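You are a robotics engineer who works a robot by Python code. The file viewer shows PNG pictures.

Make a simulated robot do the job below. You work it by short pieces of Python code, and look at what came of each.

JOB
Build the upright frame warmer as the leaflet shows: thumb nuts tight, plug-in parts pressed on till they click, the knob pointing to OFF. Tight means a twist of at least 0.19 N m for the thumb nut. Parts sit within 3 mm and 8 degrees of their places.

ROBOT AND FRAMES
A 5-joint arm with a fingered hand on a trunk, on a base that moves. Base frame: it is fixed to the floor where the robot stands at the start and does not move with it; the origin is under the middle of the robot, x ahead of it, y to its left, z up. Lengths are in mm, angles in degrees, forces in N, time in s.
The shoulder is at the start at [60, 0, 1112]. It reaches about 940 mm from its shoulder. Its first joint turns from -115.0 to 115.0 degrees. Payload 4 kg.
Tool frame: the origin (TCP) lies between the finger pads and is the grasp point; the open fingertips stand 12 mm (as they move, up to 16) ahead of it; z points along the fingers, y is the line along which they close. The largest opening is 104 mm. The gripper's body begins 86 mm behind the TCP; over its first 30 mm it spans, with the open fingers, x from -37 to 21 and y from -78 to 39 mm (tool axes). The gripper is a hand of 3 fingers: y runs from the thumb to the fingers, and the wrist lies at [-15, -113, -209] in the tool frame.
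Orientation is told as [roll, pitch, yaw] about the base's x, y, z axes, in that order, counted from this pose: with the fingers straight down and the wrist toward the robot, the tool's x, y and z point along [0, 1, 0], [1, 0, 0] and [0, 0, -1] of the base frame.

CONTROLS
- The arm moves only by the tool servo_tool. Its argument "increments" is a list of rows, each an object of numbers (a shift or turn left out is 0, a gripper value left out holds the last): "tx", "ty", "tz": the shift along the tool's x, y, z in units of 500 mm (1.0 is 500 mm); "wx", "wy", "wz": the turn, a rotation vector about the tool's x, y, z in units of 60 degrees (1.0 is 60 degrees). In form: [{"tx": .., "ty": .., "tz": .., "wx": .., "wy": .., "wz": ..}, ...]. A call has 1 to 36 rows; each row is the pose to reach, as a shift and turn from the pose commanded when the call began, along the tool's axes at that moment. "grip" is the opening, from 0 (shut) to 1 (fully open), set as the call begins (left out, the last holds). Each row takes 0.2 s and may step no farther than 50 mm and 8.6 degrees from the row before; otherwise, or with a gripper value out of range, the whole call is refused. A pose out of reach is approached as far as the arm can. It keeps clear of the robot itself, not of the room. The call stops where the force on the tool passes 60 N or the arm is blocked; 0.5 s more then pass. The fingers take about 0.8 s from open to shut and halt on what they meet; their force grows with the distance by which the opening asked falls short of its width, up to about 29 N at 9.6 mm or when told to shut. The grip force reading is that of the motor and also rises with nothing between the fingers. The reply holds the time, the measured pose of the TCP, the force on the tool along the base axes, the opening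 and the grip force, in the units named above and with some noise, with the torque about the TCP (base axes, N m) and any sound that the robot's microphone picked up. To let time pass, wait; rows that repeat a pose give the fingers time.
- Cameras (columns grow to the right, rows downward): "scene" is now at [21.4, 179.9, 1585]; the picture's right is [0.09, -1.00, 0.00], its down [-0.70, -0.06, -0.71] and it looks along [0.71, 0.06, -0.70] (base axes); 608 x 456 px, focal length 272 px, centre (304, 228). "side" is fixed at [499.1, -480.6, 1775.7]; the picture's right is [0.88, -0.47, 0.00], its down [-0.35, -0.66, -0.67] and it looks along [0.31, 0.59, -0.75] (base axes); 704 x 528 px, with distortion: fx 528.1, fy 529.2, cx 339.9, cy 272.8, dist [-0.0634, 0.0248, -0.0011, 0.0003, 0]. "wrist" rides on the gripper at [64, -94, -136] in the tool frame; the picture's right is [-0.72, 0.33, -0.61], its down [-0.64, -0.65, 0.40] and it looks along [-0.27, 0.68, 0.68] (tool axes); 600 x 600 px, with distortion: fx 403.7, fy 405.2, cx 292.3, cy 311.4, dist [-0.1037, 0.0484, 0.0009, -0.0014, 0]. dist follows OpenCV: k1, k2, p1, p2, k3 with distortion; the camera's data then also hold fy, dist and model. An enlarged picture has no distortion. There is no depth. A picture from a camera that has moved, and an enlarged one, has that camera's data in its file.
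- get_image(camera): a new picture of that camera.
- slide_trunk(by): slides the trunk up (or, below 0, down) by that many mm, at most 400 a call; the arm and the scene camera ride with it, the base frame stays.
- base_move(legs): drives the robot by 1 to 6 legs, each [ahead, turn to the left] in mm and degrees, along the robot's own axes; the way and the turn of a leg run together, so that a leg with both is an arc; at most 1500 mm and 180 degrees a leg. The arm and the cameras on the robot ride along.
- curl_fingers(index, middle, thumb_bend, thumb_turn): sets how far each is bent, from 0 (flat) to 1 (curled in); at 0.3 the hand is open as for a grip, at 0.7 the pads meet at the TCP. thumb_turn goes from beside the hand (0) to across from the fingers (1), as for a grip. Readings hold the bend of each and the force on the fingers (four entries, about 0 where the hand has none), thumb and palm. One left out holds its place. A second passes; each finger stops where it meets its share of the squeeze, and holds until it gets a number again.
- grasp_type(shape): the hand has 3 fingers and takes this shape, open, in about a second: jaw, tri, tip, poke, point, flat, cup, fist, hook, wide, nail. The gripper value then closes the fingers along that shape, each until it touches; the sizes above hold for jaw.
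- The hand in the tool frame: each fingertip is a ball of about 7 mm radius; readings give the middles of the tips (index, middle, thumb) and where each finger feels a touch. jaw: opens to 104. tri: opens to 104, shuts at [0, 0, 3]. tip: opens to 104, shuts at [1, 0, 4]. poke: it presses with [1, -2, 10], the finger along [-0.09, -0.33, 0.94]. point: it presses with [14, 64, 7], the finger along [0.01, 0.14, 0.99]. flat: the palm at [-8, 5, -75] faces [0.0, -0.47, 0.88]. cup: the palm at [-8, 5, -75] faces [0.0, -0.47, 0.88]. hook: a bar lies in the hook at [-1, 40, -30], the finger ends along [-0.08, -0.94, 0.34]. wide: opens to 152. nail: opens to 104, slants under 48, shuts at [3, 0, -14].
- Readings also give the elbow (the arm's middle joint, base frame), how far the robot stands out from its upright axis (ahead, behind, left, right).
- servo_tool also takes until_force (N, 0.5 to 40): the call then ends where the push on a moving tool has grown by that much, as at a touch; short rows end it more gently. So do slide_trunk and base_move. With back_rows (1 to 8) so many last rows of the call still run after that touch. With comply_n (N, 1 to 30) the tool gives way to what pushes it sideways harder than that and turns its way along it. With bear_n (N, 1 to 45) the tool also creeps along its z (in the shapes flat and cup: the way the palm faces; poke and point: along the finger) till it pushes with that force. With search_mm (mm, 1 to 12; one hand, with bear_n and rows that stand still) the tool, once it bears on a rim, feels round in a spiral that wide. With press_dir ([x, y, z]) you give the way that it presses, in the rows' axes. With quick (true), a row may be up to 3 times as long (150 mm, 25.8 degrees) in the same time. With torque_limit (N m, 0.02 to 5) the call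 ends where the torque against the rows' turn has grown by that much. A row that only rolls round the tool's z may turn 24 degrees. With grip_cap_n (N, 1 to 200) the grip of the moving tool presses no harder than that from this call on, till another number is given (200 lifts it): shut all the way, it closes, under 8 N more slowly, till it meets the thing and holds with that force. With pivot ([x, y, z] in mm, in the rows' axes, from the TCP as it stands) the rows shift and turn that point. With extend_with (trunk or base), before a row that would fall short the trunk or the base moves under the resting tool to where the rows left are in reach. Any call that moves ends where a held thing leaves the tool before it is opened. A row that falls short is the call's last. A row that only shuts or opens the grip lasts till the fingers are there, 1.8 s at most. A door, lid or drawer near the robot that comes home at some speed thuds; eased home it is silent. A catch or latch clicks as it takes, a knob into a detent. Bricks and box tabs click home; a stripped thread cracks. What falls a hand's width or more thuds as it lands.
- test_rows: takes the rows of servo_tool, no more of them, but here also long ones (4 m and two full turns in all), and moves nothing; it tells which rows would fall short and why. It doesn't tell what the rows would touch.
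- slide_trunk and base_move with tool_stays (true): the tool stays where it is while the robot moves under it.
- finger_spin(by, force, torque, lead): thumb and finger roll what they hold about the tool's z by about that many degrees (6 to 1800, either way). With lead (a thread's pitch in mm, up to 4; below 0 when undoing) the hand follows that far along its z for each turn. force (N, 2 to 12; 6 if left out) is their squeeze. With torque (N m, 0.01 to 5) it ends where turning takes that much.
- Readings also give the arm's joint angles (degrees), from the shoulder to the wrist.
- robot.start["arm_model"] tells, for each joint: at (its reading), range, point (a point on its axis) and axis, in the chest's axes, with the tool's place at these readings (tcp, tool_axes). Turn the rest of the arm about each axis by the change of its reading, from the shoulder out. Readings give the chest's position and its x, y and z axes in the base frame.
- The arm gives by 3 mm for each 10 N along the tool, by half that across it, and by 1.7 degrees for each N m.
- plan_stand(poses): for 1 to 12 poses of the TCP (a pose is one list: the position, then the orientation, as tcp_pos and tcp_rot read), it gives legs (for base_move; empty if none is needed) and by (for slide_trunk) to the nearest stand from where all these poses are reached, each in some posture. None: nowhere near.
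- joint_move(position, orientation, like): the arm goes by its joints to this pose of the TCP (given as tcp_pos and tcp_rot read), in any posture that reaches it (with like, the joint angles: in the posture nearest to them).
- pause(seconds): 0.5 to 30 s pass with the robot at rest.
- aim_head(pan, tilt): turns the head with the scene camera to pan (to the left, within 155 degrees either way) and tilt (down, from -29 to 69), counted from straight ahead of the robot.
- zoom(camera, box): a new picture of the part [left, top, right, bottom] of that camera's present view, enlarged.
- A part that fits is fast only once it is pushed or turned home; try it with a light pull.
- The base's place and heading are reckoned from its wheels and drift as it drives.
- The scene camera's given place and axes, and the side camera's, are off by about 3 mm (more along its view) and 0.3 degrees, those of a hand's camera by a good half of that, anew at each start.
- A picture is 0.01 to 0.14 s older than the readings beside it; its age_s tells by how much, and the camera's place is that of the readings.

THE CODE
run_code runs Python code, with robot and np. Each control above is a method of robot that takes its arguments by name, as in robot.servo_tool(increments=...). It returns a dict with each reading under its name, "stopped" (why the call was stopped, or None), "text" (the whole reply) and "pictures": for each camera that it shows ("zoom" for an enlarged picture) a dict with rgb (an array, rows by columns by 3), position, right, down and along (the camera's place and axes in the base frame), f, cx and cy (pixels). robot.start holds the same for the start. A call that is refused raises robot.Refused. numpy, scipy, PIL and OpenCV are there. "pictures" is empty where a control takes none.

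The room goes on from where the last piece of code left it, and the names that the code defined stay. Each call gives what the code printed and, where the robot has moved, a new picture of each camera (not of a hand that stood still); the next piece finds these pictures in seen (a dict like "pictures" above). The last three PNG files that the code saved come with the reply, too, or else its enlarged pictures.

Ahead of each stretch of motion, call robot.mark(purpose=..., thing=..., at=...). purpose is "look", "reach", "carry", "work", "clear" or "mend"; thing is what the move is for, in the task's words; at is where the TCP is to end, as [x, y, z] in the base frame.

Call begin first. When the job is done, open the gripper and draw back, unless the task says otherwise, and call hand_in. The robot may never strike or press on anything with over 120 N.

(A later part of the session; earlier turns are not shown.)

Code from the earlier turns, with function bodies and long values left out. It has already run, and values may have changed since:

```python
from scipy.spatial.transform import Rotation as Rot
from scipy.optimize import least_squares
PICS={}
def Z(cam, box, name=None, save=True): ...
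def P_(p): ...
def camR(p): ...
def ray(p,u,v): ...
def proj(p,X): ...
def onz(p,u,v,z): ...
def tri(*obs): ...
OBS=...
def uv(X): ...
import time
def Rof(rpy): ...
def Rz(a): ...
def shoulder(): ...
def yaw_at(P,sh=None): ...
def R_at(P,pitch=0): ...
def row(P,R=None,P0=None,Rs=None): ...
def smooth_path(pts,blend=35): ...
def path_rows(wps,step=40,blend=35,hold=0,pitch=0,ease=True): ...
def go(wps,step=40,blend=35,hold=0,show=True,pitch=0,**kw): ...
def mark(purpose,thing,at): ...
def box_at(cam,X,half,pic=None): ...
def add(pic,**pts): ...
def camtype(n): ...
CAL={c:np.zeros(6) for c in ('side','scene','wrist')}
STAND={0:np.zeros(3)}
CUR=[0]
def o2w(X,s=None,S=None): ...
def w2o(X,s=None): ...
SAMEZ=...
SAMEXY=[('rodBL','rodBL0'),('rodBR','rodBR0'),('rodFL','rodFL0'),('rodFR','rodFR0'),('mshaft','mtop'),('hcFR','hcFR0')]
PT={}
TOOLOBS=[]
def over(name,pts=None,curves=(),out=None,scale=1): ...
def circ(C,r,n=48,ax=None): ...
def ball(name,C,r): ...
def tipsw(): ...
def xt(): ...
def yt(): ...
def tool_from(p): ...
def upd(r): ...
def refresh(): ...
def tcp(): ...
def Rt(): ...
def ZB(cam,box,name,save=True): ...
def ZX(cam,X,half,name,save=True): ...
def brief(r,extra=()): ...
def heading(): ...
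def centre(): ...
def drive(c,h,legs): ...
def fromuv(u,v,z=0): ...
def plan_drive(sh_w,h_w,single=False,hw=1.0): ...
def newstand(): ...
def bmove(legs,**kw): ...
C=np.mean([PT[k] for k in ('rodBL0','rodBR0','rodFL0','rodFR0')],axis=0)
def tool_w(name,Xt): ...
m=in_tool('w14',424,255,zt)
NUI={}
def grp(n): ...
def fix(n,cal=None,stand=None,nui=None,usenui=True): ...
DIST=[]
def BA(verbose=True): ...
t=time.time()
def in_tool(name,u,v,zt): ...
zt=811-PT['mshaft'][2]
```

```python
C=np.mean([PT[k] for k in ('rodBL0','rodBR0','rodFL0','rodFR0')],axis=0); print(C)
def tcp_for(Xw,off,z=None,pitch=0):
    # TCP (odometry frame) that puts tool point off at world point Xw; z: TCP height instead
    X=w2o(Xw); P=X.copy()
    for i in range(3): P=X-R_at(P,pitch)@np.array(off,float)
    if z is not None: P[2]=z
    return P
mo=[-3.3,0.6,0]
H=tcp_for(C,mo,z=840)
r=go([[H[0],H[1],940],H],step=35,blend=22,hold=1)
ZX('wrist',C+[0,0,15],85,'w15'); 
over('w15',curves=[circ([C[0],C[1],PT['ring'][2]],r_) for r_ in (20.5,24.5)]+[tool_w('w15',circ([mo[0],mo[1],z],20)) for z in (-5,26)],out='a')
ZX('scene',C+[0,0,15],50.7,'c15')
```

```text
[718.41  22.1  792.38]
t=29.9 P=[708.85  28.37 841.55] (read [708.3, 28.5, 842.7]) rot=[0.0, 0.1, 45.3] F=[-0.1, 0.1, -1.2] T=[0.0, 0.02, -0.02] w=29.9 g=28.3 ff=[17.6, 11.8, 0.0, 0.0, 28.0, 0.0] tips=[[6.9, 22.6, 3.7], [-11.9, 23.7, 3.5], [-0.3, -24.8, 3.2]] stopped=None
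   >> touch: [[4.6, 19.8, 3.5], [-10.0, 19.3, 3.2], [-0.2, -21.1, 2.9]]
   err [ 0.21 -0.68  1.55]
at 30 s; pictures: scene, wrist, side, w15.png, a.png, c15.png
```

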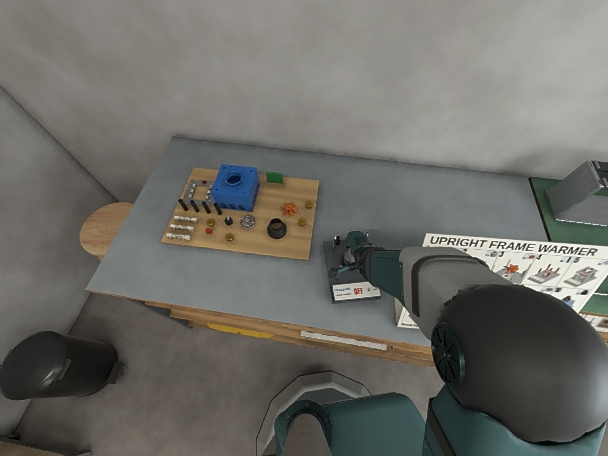

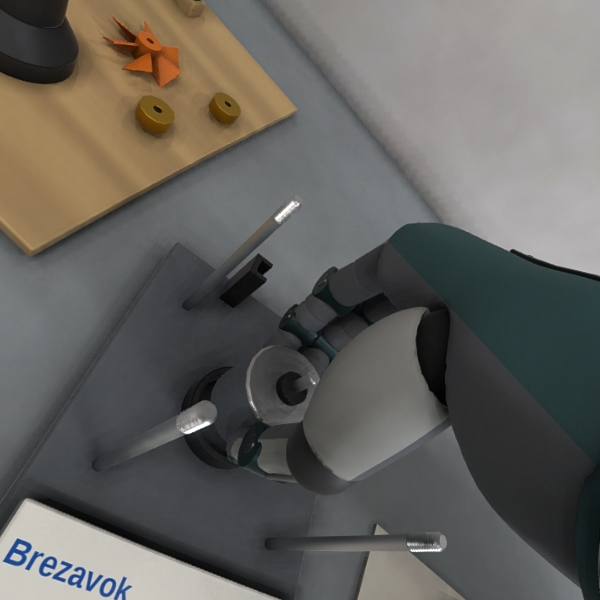

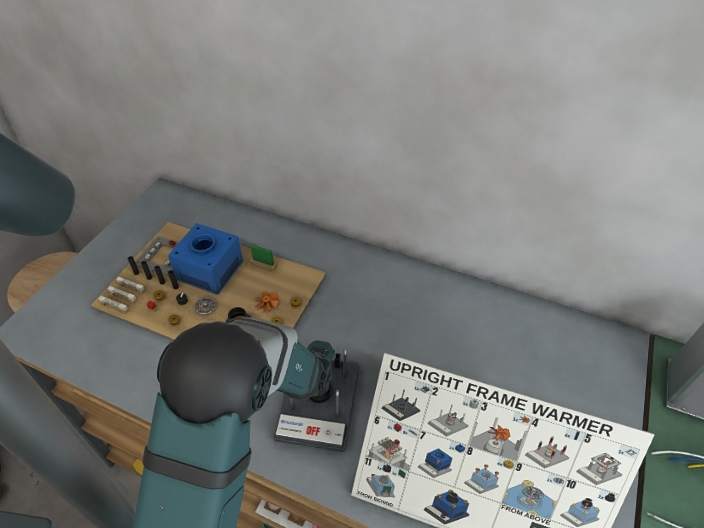

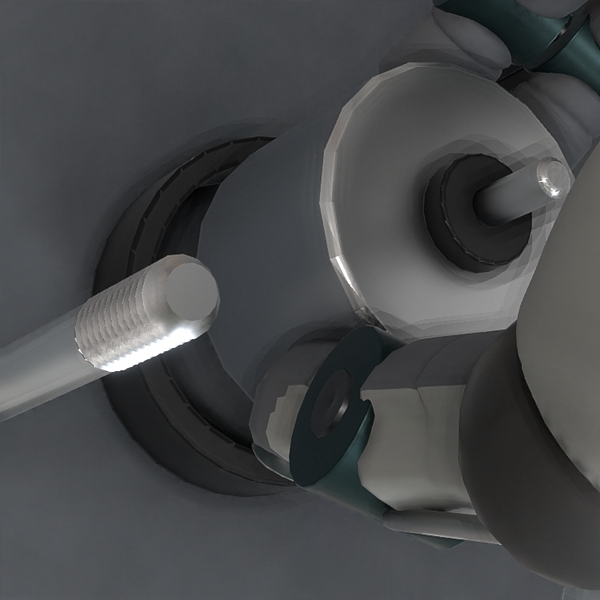

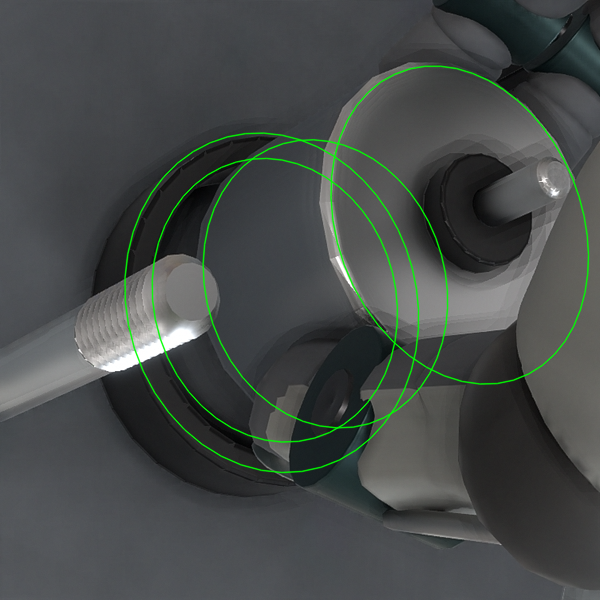

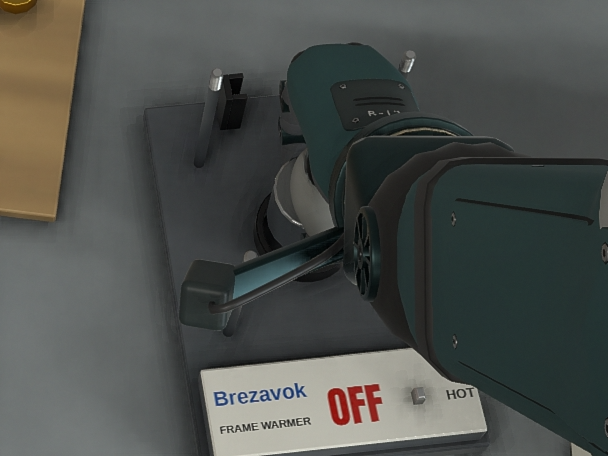

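```python
ZB('wrist',[170,175,320,325],'w16'); ZB('wrist',[255,400,455,600],'w17'); ZB('wrist',[10,380,230,600],'w18')
for n,ks in (('w16',['rodBL','rodBL0']),('w17',['rodFR','rodFR0']),('w18',['rodFL','rodFL0','panBL']),('w15',['rodFL'])):
    for k in ks: print(n,k,proj(fix(n),PT[k]))
```

```text
w16 rodBL [516.19  90.98]
w16 rodBL0 [ 71.99 511.97]
w17 rodFR [553.56 404.46]
w17 rodFR0 [ 45.48 409.74]
w18 rodFL [547.73  63.92]
w18 rodFL0 [249.24 218.48]
w18 panBL [ 50.04 307.88]
w15 rodFL [194.42 268.59]
at 30 s; pictures: w16.png, w17.png, w18.png
```

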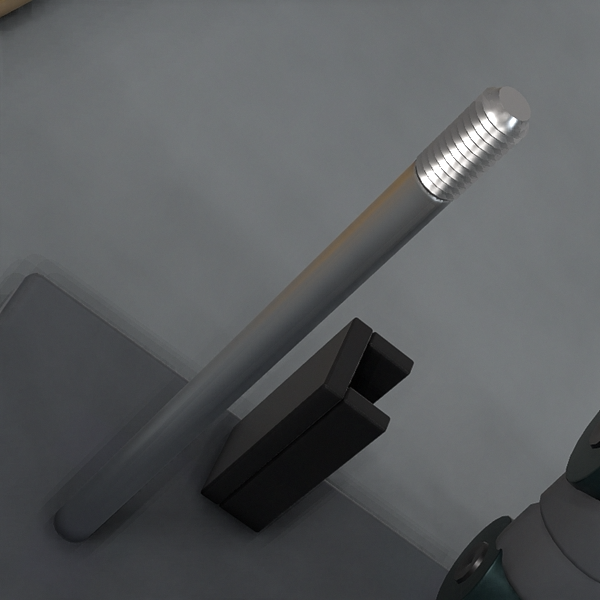

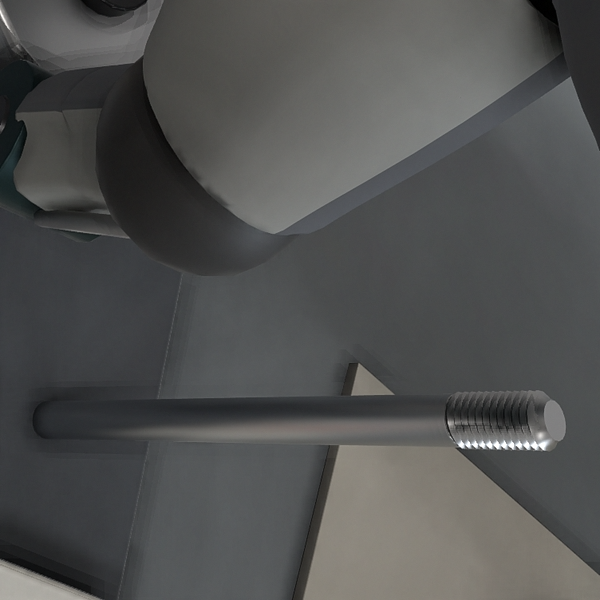

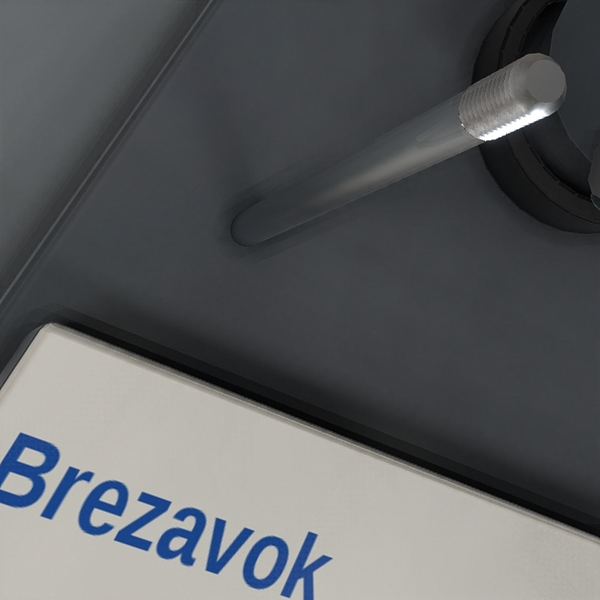

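```python
add('w16',rodBL=(514.5,103),rodBL0=(73,523)); add('w17',rodFR=(555,420),rodFR0=(47,420)); add('w18',rodFL0=(249,229),rodFL=(547,80)); add('w15',rodFL=(193,290)); add('w12',rodBL=(367,292))
for k in ('rodBL','rodBR','rodFL','rodFR'):   # far views saw the middle of the round tip, not its flat top
    OBS[k+'m']=[o for o in OBS[k] if camtype(o[0])!='wrist']; OBS[k]=[o for o in OBS[k] if camtype(o[0])=='wrist']
    SAMEXY.append((k+'m',k+'0'))
SAMEZ[0]=['rodBL','rodFL','rodFR']; SAMEZ.append(['rodBLm','rodBRm','rodFLm','rodFRm'])
OBS['rodFR']=OBS['rodFR']*2
del PT['rodBR']
DIST[:]=[('rodBL0','rodBR0',92,.1),('rodBL0','rodFL0',92,.1),('rodFR0','rodBR0',92,.1),('rodFR0','rodFL0',92,.1),('rodBL0','rodFR0',130.11,.1),('hBL','hBR',92,.1),('hBL','hFL',92,.1)]
BA()
for k in PT:
    if k[:3] in('rod','rin','sha','fan','nut','mto','msh','hBL','hFL','pBL'): print(k,PT[k],uv(PT[k])[:2])
C=np.mean([PT[k] for k in ('rodBL0','rodBR0','rodFL0','rodFR0')],axis=0); print(C)
def tool_pose_w(name):
    # true pose of the tool in the world, from the fitted pose of the wrist camera
    p=PICS[name]; q=fix(name); q0=fix(name,usenui=False); s=p.get('stand',0)
    D=camR(q).T@camR(q0); P0=o2w(p['tcp'],s); Rw=Rz(STAND[s][2])@p['Rt']
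    return q['position']+D@(P0-q0['position']), D@Rw
def tool_w(name,Xt):
    P,R=tool_pose_w(name); return P+np.array(Xt,float)@R.T
m=in_tool('w15',552,178,811-PT['mshaft'][2]); print(m)
print('motor axis minus ring',tool_w('w15',[m[0],m[1],26])-C)
over('w15',curves=[circ([C[0],C[1],PT['ring'][2]],r_) for r_ in (20.5,24.5)]+[tool_w('w15',circ([m[0],m[1],z],20.5)) for z in (-4,26)],out='a')
```

```text
cost 100.54795690446863 n 542
{'side': array([-1.04,  0.01,  5.49, -0.09,  0.07, -0.06]), 'scene': array([ 1.33, -0.78,  0.77,  0.21,  0.14, -0.16]), 'wrist': array([ 0.33,  0.17, -0.74,  0.11, -0.02,  0.1 ])} {1: array([ 5.95, -4.82,  0.33])}
{'c1': array([ 0.01, -0.12, -0.08, -0.03,  0.  ,  0.02]), 'c12': array([ 0.29,  0.19, -0.26,  0.02, -0.01, -0.  ]), 'cb1': array([-0.34,  0.1 ,  0.26,  0.03,  0.01, -0.01]), 'w12': array([-0.33, -1.09,  0.66,  0.03, -0.  , -0.01]), 'w15': array([ 0.04,  0.72,  0.13,  0.04, -0.01,  0.  ]), 'w2': array([ 0.16,  0.05, -0.29, -0.06,  0.03, -0.01]), 'w7': array([ 0.18, -0.09, -0.3 , -0.03,  0.  ,  0.01])}
  big w2 pfuse [1.69 3.08]
rodBL [709.43  87.28 892.07] [375.45 608.23]
rodFL [653.37  14.33 892.1 ] [397.33 518.87]
rodFR [726.3  -41.87 892.1 ] [486.79 540.64]
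rodBL0 [709.43  87.13 792.71] [375.56 608.14]
rodBR0 [782.35  30.98 792.72] [464.98 629.94]
rodFL0 [653.33  14.17 792.66] [397.43 518.74]
rodFR0 [726.25 -41.9  792.68] [486.78 540.59]
ring [718.49  23.54 802.79] [430.86 575.45]
shaft [689.17 -71.95 815.27] [487.06 492.86]
nut1 [493.7  435.34 799.48] [-31.07 657.49]
nut2 [505.22 346.85 799.48] [ 45.19 611.15]
nut3 [712.39 228.76 799.46] [266.88 699.  ]
nut4 [776.34 262.19 799.45] [280.78 769.81]
fan [716.54 298.97 800.3 ] [214.68 746.14]
mshaft [539.32 316.62 832.43] [ 90.1  618.87]
hBL [638.02 527.88 873.68] [-13.06 827.99]
hFL [566.25 470.33 873.72] [-13.01 735.99]
pBL [545.02 634.82 787.74] [-154.66  822.27]
mtop [539.3  316.4  816.29] [ 90.26 618.71]
rodBLm [709.46  86.93 892.37] [375.74 608.03]
rodBRm [782.11  31.12 892.45] [464.73 629.84]
rodFLm [653.4   14.37 892.45] [397.32 518.92]
rodFRm [726.35 -41.73 892.44] [486.71 540.77]
[717.84  22.6  792.69]
[ -2.78   0.66 -21.43]
motor axis minus ring [ 0.42  0.9  23.01]
at 30 s; pictures: a.png
```

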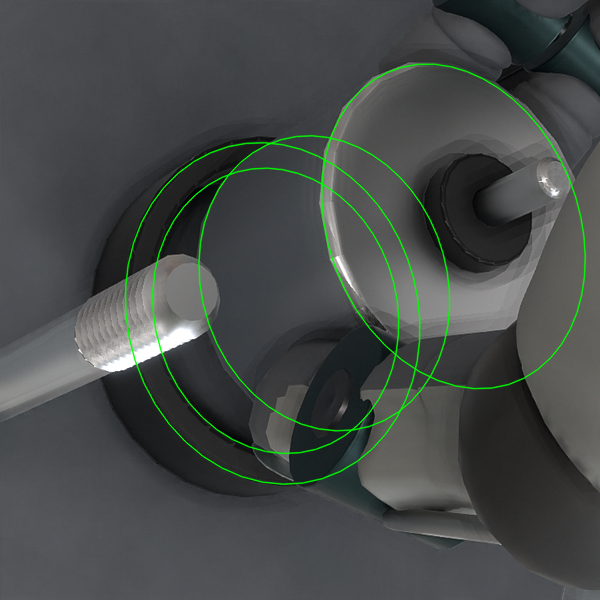

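```python
def lin_rows(P1,n,P0=None):
    P0=tcp() if P0 is None else P0
    return [row(P0+(np.array(P1)-P0)*(i+1)/n) for i in range(n)]
def sv(rows,**kw):
    r=upd(robot.servo_tool(increments=rows,**kw)); brief(r); return r
P=tcp(); mark('work','motor',P+[-0.3,-0.6,-23])
rows=[row(P+[-0.3,-0.6,-dz]) for dz in (4,8,11,14,17,20,23,25,27)]
r=sv(rows,until_force=8)
print('down',P[2]-tcp()[2])
```

```text
t=32.4 P=[708.13  27.48 818.38] (read [708.8, 28.0, 818.6]) rot=[0.0, -0.4, 45.2] F=[1.9, 1.4, -1.5] T=[0.08, -0.03, 0.01] w=30.1 g=29.5 ff=[19.9, 12.3, 0.1, 0.0, 27.6, 0.0] tips=[[6.9, 22.6, 3.7], [-11.9, 23.7, 3.5], [-1.6, -25.3, 3.3]] stopped=stopped in row 9: the force on the tool changed by as much as was asked; the commanded pose now lies on the row's line, as far along as the tool got
   >> touch: [[3.8, 19.8, 4.7], [-9.9, 18.4, 2.3], [-0.1, -19.9, 3.4]]
   >> stopped in row 9: the force on the tool changed by as much as was asked; the commanded pose now lies on the row's line, as far along as the tool got
down 23.175511216109157
at 32 s; pictures: scene, wrist, side
```

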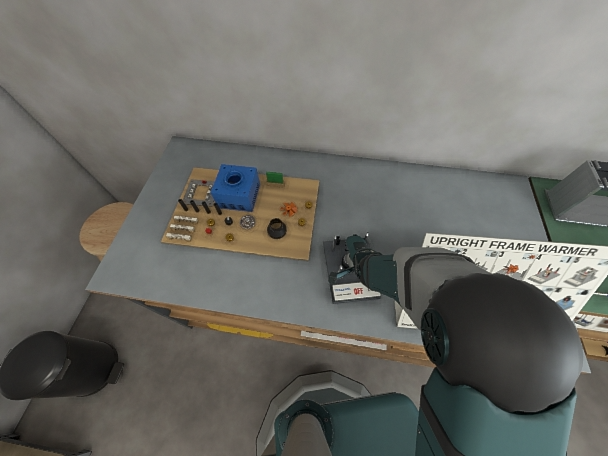

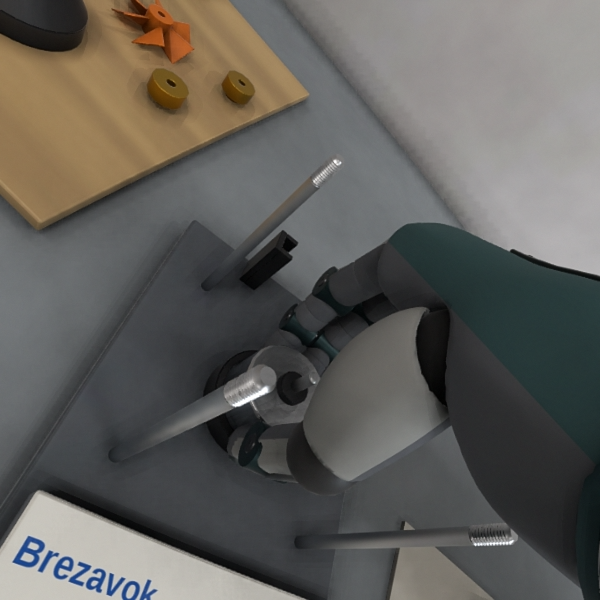

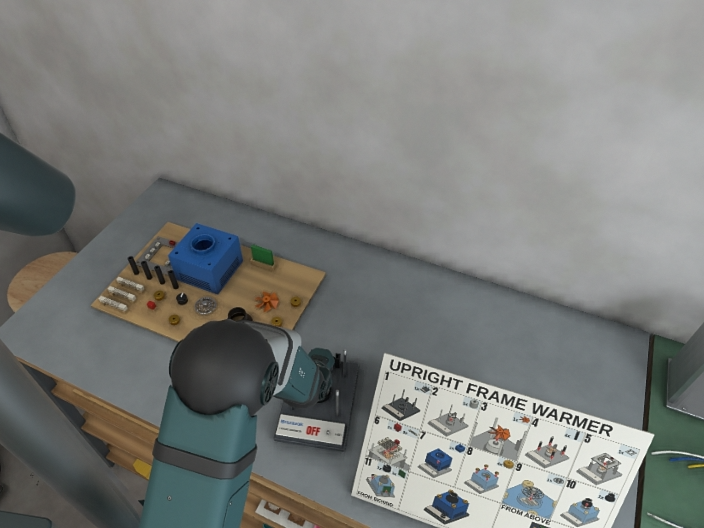

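```python
Z0=dict(tx=0.,ty=0.,tz=0.)
r=sv([Z0]*10,bear_n=22)
ZX('wrist',C+[0,0,25],85,'w19')
```

```text
t=34.5 P=[708.75  28.2  816.66] (read [708.7, 29.3, 817.0]) rot=[0.2, -1.4, 45.2] F=[1.9, -1.4, 22.3] T=[0.26, -0.25, 0.0] w=30.4 g=28.5 ff=[35.4, 13.0, 0.0, 0.1, 29.2, 0.0] tips=[[5.6, 22.6, 2.9], [-12.3, 22.2, 3.1], [-1.6, -25.3, 3.3]] stopped=None
   >> mean force: [1.44, -0.9, 17.67]
   >> touch: [[3.9, 21.3, 7.8], [-10.0, 18.5, 4.0], [-0.4, -21.6, 3.0]]
at 35 s; pictures: scene, wrist, side, w19.png
```

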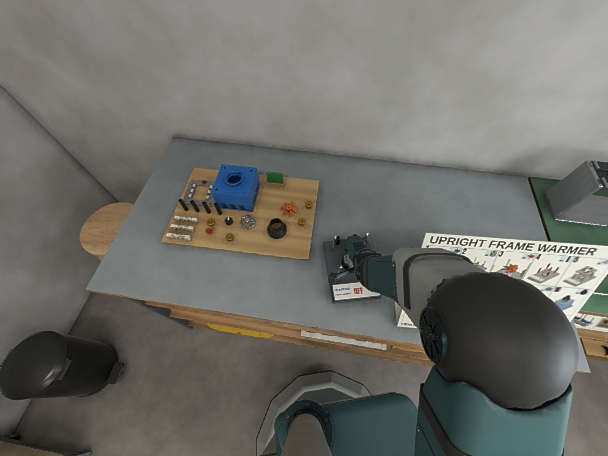

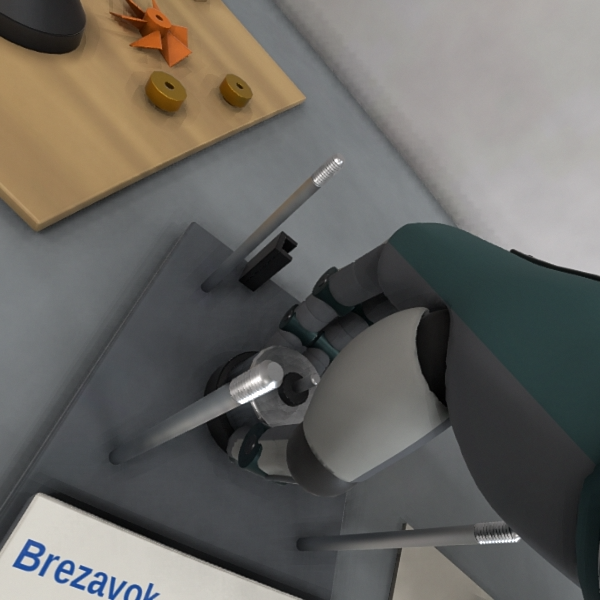

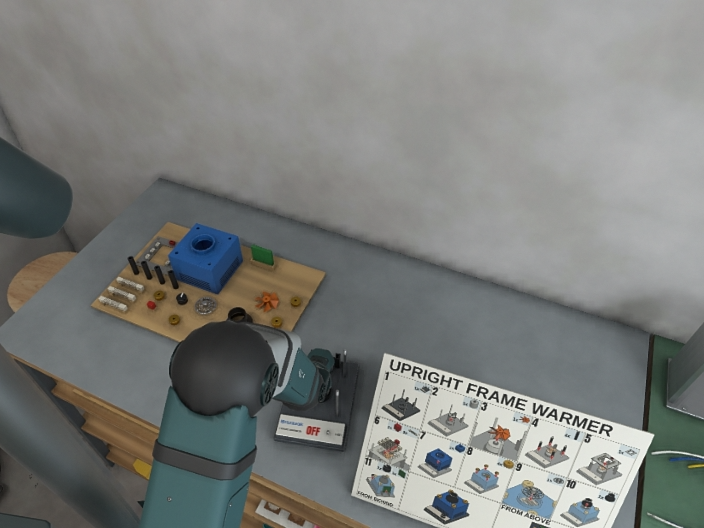

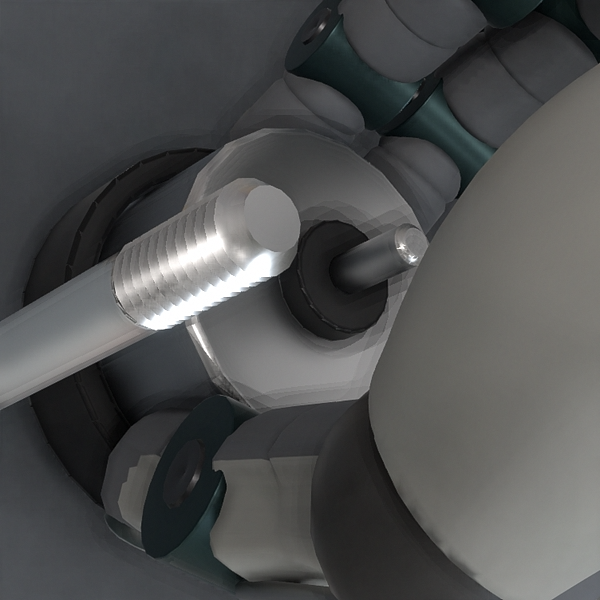

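```python
def up(mm): return dict(tx=0.,ty=0.,tz=-mm/500)
r=sv([up(3.5),up(7),up(9),up(9),up(9)])
```

```text
t=35.6 P=[709.14  28.69 817.86] (read [708.3, 29.2, 817.0]) rot=[0.1, -0.5, 45.2] F=[2.0, 0.7, 2.2] T=[0.15, -0.1, 0.0] w=30.5 g=28.8 ff=[23.3, 11.5, 0.0, 0.0, 26.9, 0.0] tips=[[5.6, 23.1, 4.0], [-12.0, 23.7, 3.4], [-1.6, -25.3, 3.3]] stopped=None
   >> mean force: [2.3, 1.58, 2.29]
   >> touch: [[3.6, 21.5, 5.1], [-9.9, 19.1, 4.7], [-0.3, -20.5, 3.0]]
at 36 s; pictures: scene, wrist, side
```

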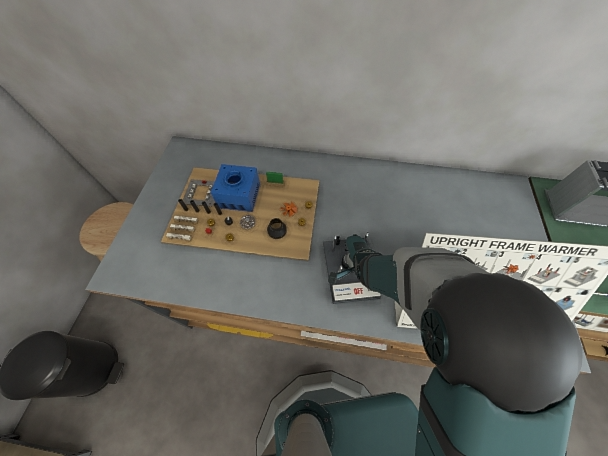

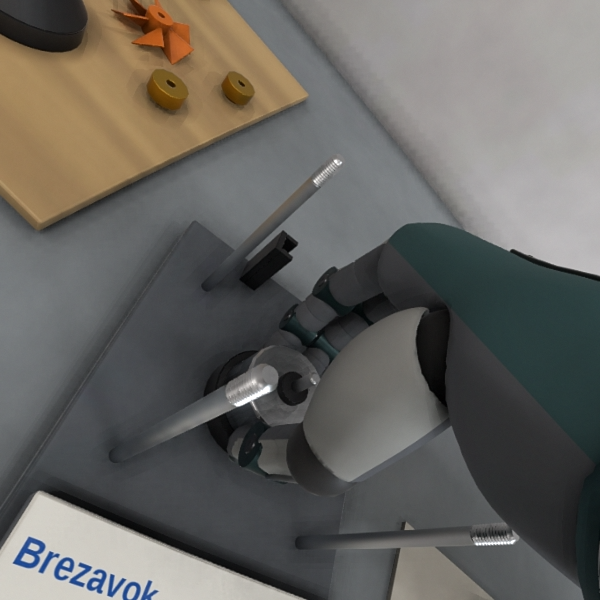

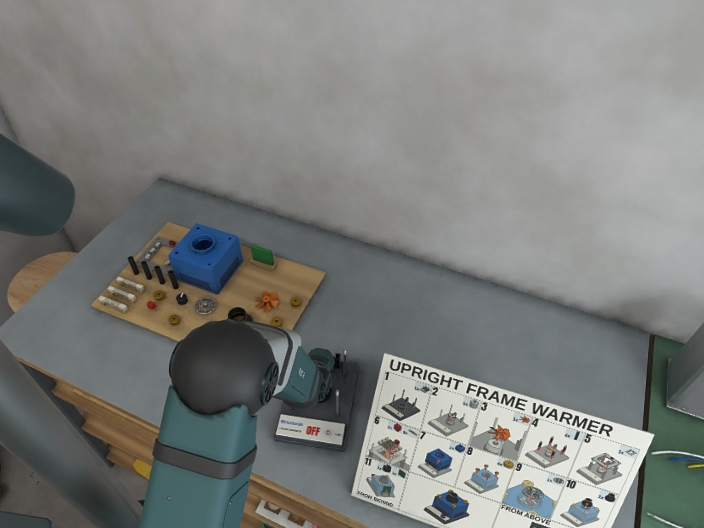

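```python
r=sv([up(2),up(4),up(4),up(4)])
ZX('wrist',C+[0,0,25],85,'w20')
```

```text
t=36.5 P=[707.45  28.47 819.44] (read [708.4, 27.2, 819.0]) rot=[0.1, -0.3, 45.1] F=[2.6, 2.1, -3.2] T=[0.07, -0.05, -0.01] w=30.1 g=29.3 ff=[19.2, 11.5, 0.1, 0.0, 25.6, 0.1] tips=[[5.6, 23.1, 4.0], [-12.2, 23.0, 5.1], [-1.6, -25.3, 3.3]] stopped=None
   >> mean force: [3.1, 2.34, -3.02]
   >> touch: [[4.0, 20.5, 3.7], [-10.0, 18.9, 4.0], [-0.1, -19.8, 3.4]]
at 37 s; pictures: scene, wrist, side, w20.png
```

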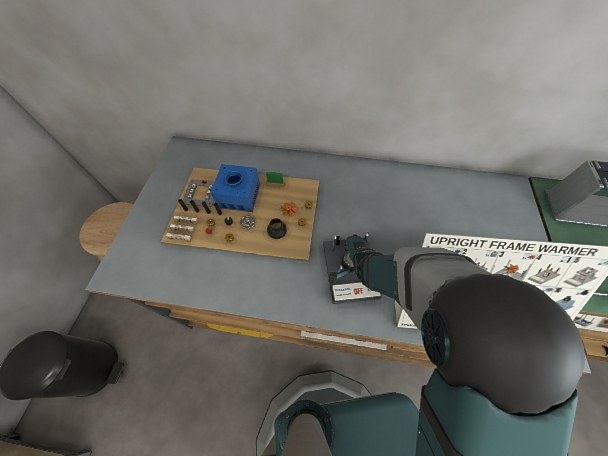

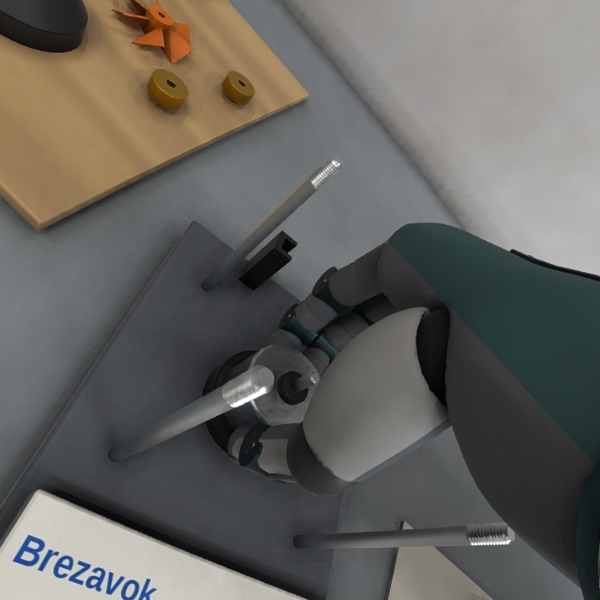

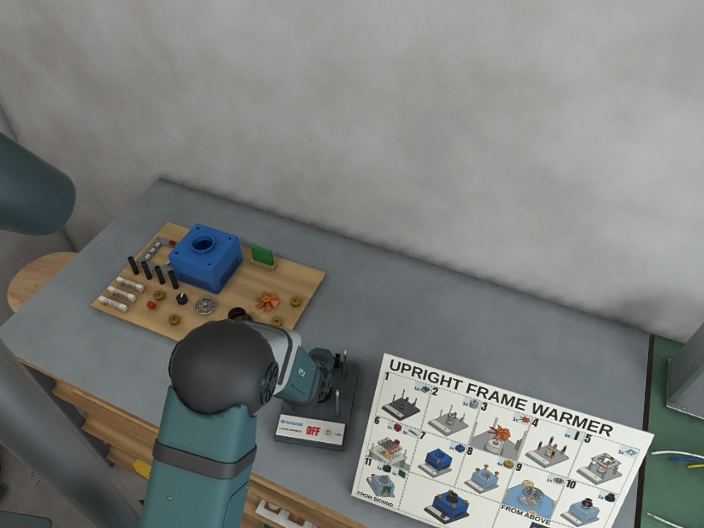

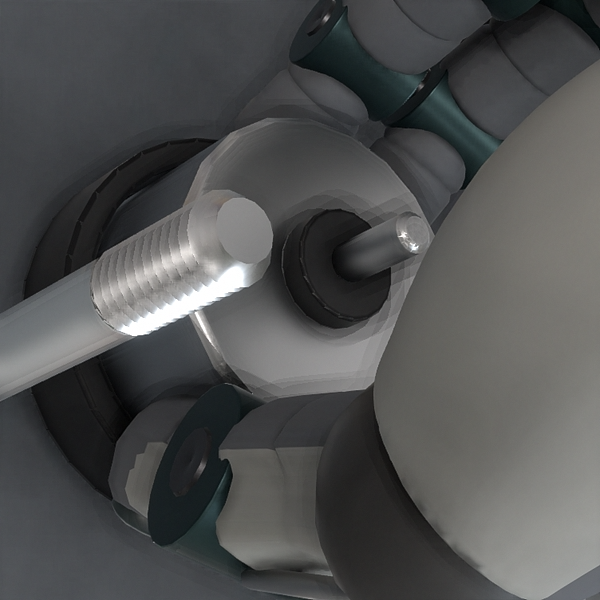

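```python
def dn(mm): return dict(tx=0.,ty=0.,tz=mm/500)
r=sv([dn(3)])
mark('clear','motor',tcp()+[0,0,110])
r=sv([Z0],grip=0.53)
F=w2o(PT['fan']); mark('reach','fan',F)
P=tcp()
r=go([P+[0,0,125],[F[0],F[1],925],[F[0],F[1],850]],step=40,blend=22,hold=1)
ZX('wrist',PT['fan']-[0,0,5],60,'w21'); ZX('side',PT['fan'],58.7,'s21'); ZX('scene',C+[0,0,20],50.7,'c21')
```

```text
t=36.9 P=[708.29  29.32 818.28] (read [708.5, 26.6, 817.7]) rot=[0.1, -0.4, 45.3] F=[2.4, 2.4, 0.9] T=[0.06, -0.02, -0.01] w=30.1 g=28.8 ff=[21.2, 11.5, 0.0, 0.0, 26.3, 0.0] tips=[[5.6, 23.1, 4.0], [-12.2, 23.0, 5.1], [-1.6, -25.3, 3.3]] stopped=None
   >> touch: [[4.0, 19.7, 3.9], [-10.1, 18.4, 4.9], [-0.7, -20.5, 3.3]]
t=38.5 P=[708.    29.13 818.29] (read [708.3, 26.4, 817.7]) rot=[0.1, -0.3, 45.2] F=[0.4, 0.4, 1.1] T=[0.0, -0.01, 0.01] w=56.3 g=0.1 ff=[0.1, 0.0, 0.1, 0.0, 0.0, 0.0] tips=[[5.9, 34.8, 3.8], [-10.5, 35.3, 4.4], [0.4, -36.0, 2.8]] stopped=None
   >> mean force: [0.47, 0.48, 0.02]
t=41.6 P=[709.25 301.66 850.94] (read [709.5, 302.2, 849.8]) rot=[-0.1, 0.0, 60.1] F=[-0.2, 0.2, 0.2] T=[0.01, 0.02, 0.02] w=56.2 g=0.1 ff=[0.1, 0.1, 0.0, 0.1, 0.1, 0.1] tips=[[5.9, 34.8, 3.8], [-10.5, 35.3, 4.4], [0.4, -36.0, 2.8]] stopped=None
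   err [-1.94 -1.48  0.94]
at 42 s; pictures: scene, wrist, side, w21.png, s21.png, c21.png
```

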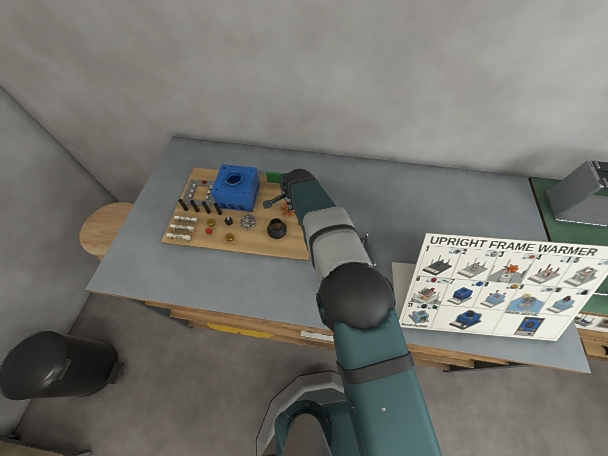

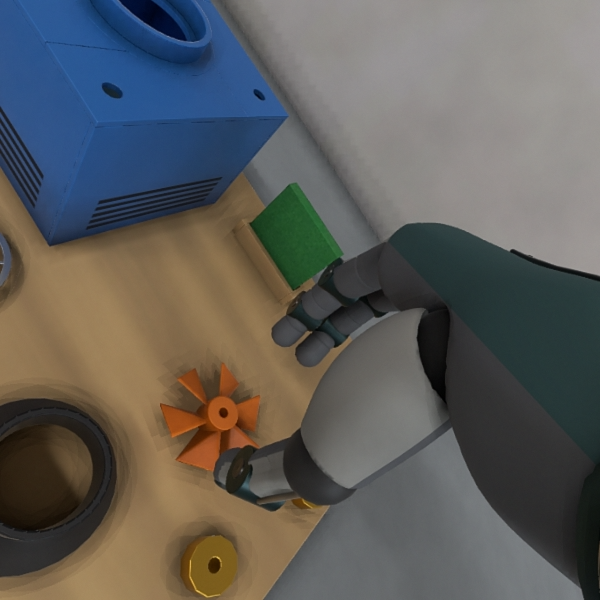

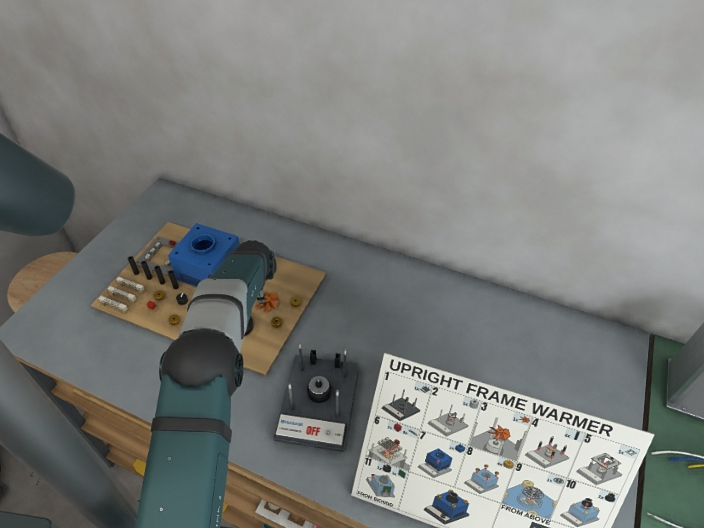

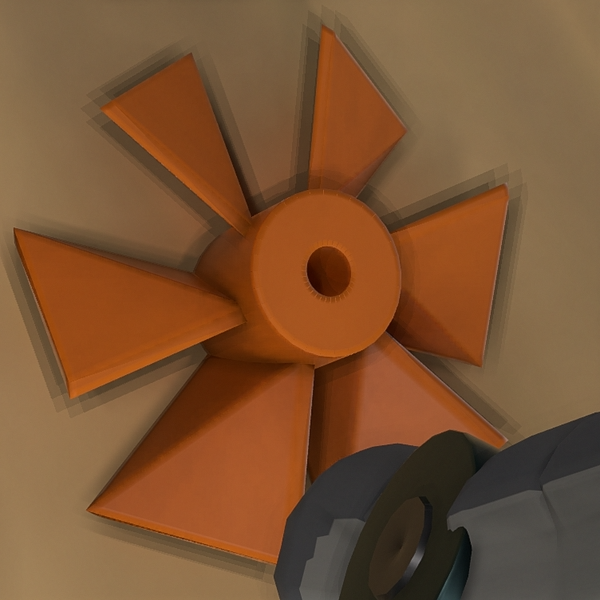

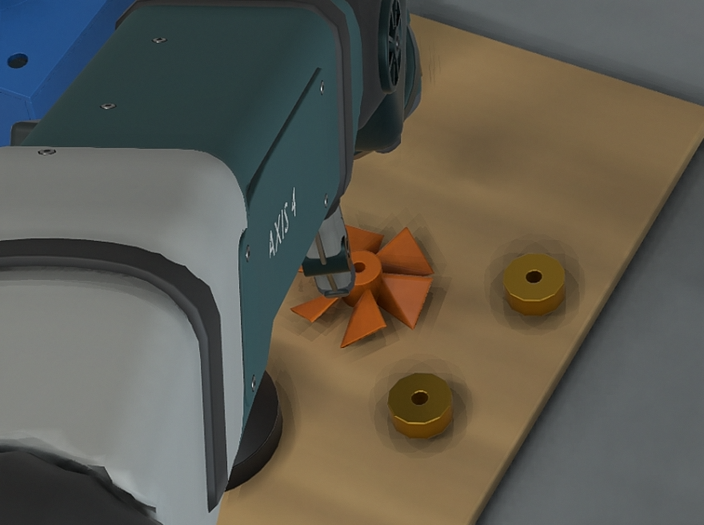

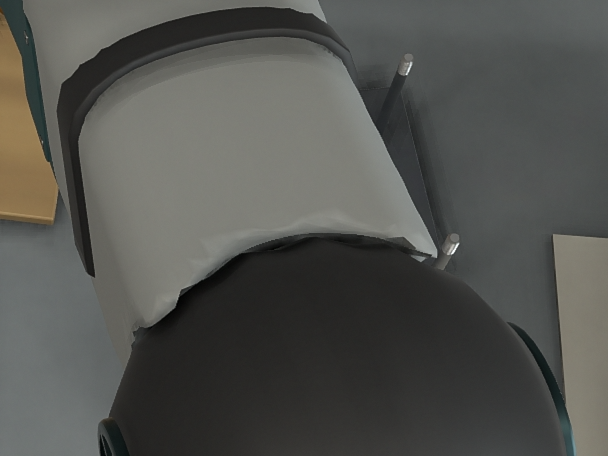

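```python
def fan_pts(x):
    cx,cy,r1,z1,a1,r2,z2,a2=x; k=np.radians(np.arange(6)*60)
    return np.r_[np.c_[cx+r1*np.cos(k+np.radians(a1)),cy+r1*np.sin(k+np.radians(a1)),np.full(6,z1)],np.c_[cx+r2*np.cos(k+np.radians(a2)),cy+r2*np.sin(k+np.radians(a2)),np.full(6,z2)]]
fo={'w11':[(211,72),(269,140),(320,152),(318,246),(325,261),(247,319),(216,297),(111,280),(95,213),(61,160),(96,95),(150,93)],
    'sp3':[(406,114),(455,127),(478,119),(504,165),(503,169),(485,220),(457,215),(412,239),(382,213),(361,201),(359,161),(385,145)]}
def resf(x):
    r=[]
    for n,o in fo.items():
        pp=proj(fix(n),fan_pts(x))
        for q in o:
            e=pp-q; r+=list(e[np.argmin(np.linalg.norm(e,axis=1))])
    return np.array(r)
best=min((least_squares(resf,[*PT['fan'][:2],27,787,a,27,797,a+d]) for a in range(0,60,10) for d in (-35,35)),key=lambda s:s.cost)
print(best.cost,best.x,PT['fan'])
FANX=best.x
def localize(obs,prior=(.7,.08),show=True):
    # obs: list of (picture, world point, u, v); fits the pose error of that picture's group
    g=grp(obs[0][0])
    def res(x):
        return np.r_[np.concatenate([(proj(fix(n,nui={g:x}),PT[X] if isinstance(X,str) else X)-[u,v])/1.5 for n,X,u,v in obs]),x[:3]/prior[0],x[3:]/prior[1]]
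    s=least_squares(res,np.zeros(6),loss='soft_l1',f_scale=2); NUI[g]=s.x
    if show: print('pose error',s.x,'px',s.fun[:-6]*1.5)
localize([('w21','fan',328,271)])
over('w21',pts=fan_pts(FANX),curves=[circ(PT['fan'],8),circ(PT['fan'],2.2),circ(PT['fan']-[0,0,14],8)],out='a')
ZX('side',C+[0,0,30],58.7,'s22')
over('s22',curves=[circ(C+[0,0,PT['mtop'][2]-786],20.5),circ(C+[0,0,PT['mshaft'][2]-786],2)],out='b',scale=1.5)
P,R=tool_pose_w('w21'); print((fan_pts(FANX)-np.r_[FANX[:2],0])@R*[1,1,-1])
```

```text
19.341256310163395 [716.31 297.78  29.27 786.71  49.55  29.27 797.7   87.54] [716.54 298.97 800.3 ]
pose error [-0.28 -0.4  -0.27 -0.02  0.02 -0.01] px [-0.17  0.19]
[[ -7.94  28.61 786.7 ]
 [ 19.68  18.91 786.79]
 [ 25.08  -9.86 786.8 ]
 [  2.87 -28.92 786.72]
 [-24.74 -19.21 786.64]
 [-30.15   9.55 786.62]
 [ 10.88  25.84 797.74]
 [ 26.67   1.2  797.79]
 [ 13.22 -24.8  797.74]
 [-16.02 -26.15 797.65]
 [-31.81  -1.51 797.6 ]
 [-18.36  24.49 797.65]]
at 42 s; pictures: a.png, s22.png, b.png
```

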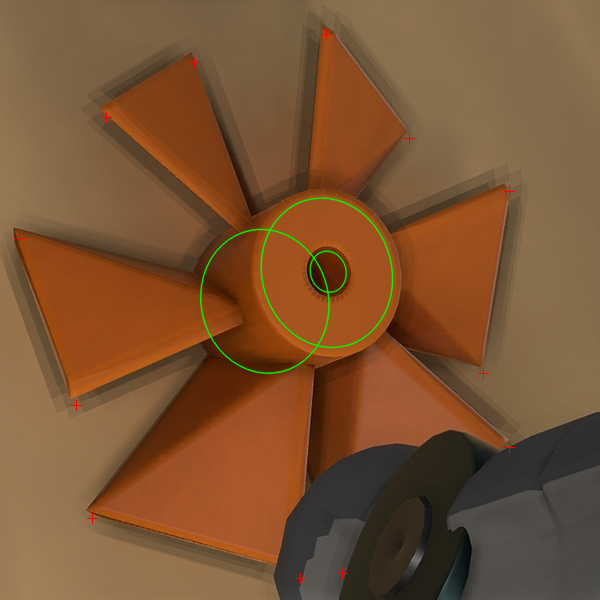

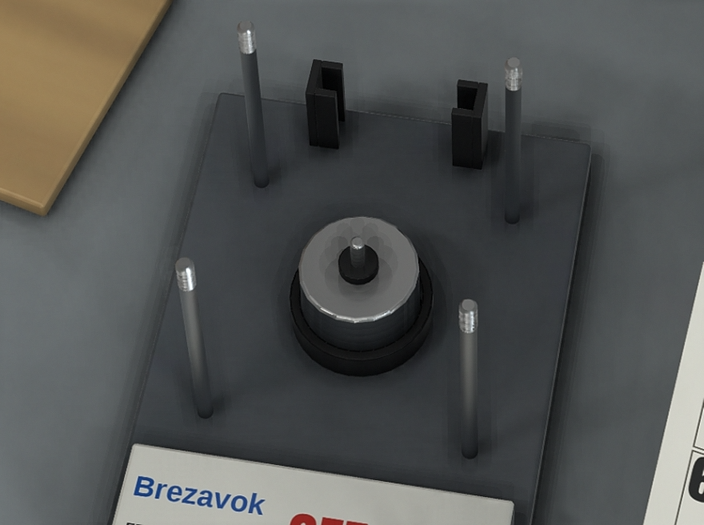

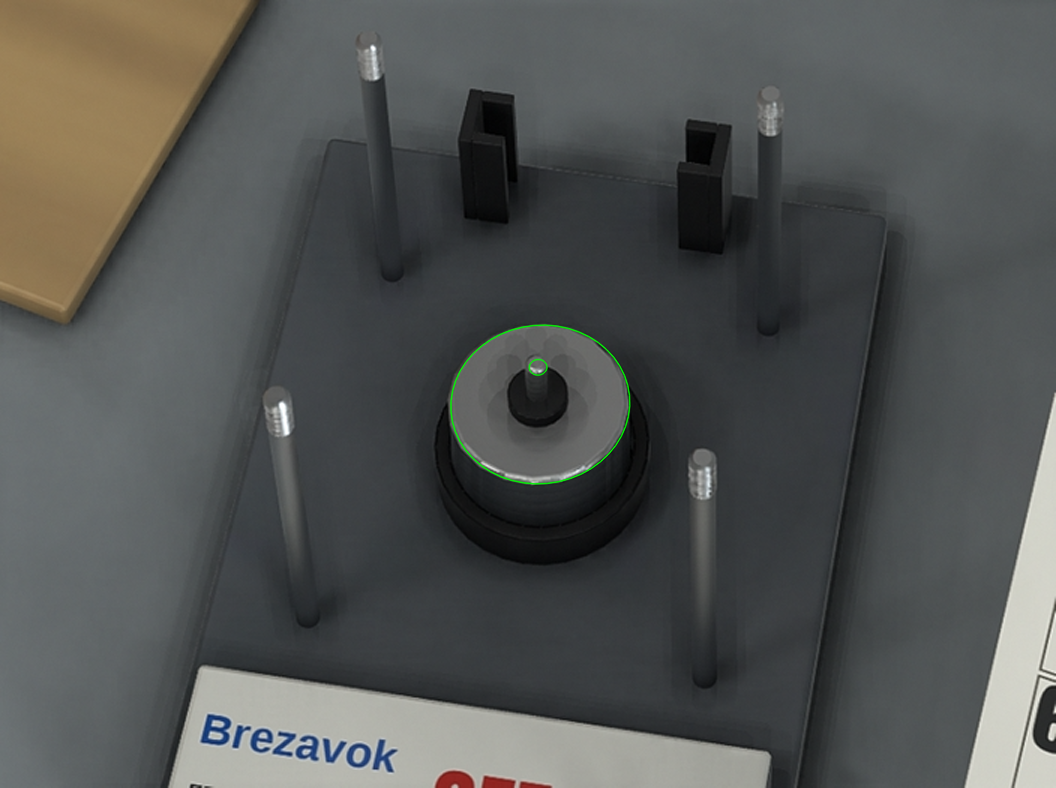

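```python
r=upd(robot.grasp_type(shape='tip')); brief(r,['bend'])
def need(name,Xw,off):
    # shift (odometry frame) that brings tool point off onto world point Xw, judged from picture name
    d=np.array(Xw,float)-tool_w(name,off); return Rz(STAND[CUR[0]][2]).T@d
d=need('w21',[*PT['fan'][:2],812],[1,0,4]); print(d)
P=tcp()
r=go([P+d],step=15,grip=0.30,hold=3)
ZX('wrist',PT['fan'],60,'w22'); ZX('side',PT['fan'],58.7,'s23')
```

```text
t=42.5 P=[709.42 301.64 851.12] (read [709.7, 302.2, 850.1]) rot=[-0.2, 0.1, 59.9] F=[0.5, 0.5, 0.3] T=[0.02, 0.01, 0.01] w=94.2 g=0.0 ff=[0.0, 0.0, 0.0, 0.0, 0.0, 0.0] tips=[[0.0, 57.1, 3.0], [-8.6, -3.5, -45.0], [-0.2, -58.7, 1.8]] stopped=None bend=[0.31, 0.92, 0.33, 0.98]
[  3.11   1.45 -34.62]
t=44.9 P=[714.19 302.53 813.2 ] (read [713.8, 303.5, 814.5]) rot=[0.1, 0.1, 59.5] F=[1.0, 0.0, 0.9] T=[0.02, -0.01, -0.02] w=33.3 g=0.0 ff=[0.0, 0.0, 0.0, 0.1, 0.1, 0.0] tips=[[1.5, 22.0, 4.3], [-8.2, -4.4, -47.8], [0.5, -23.3, 2.8]] stopped=None
   >> mean force: [0.18, -0.08, 0.02]
   err [ 1.65 -0.56 -3.3 ]
at 45 s; pictures: scene, wrist, side, w22.png, s23.png
```

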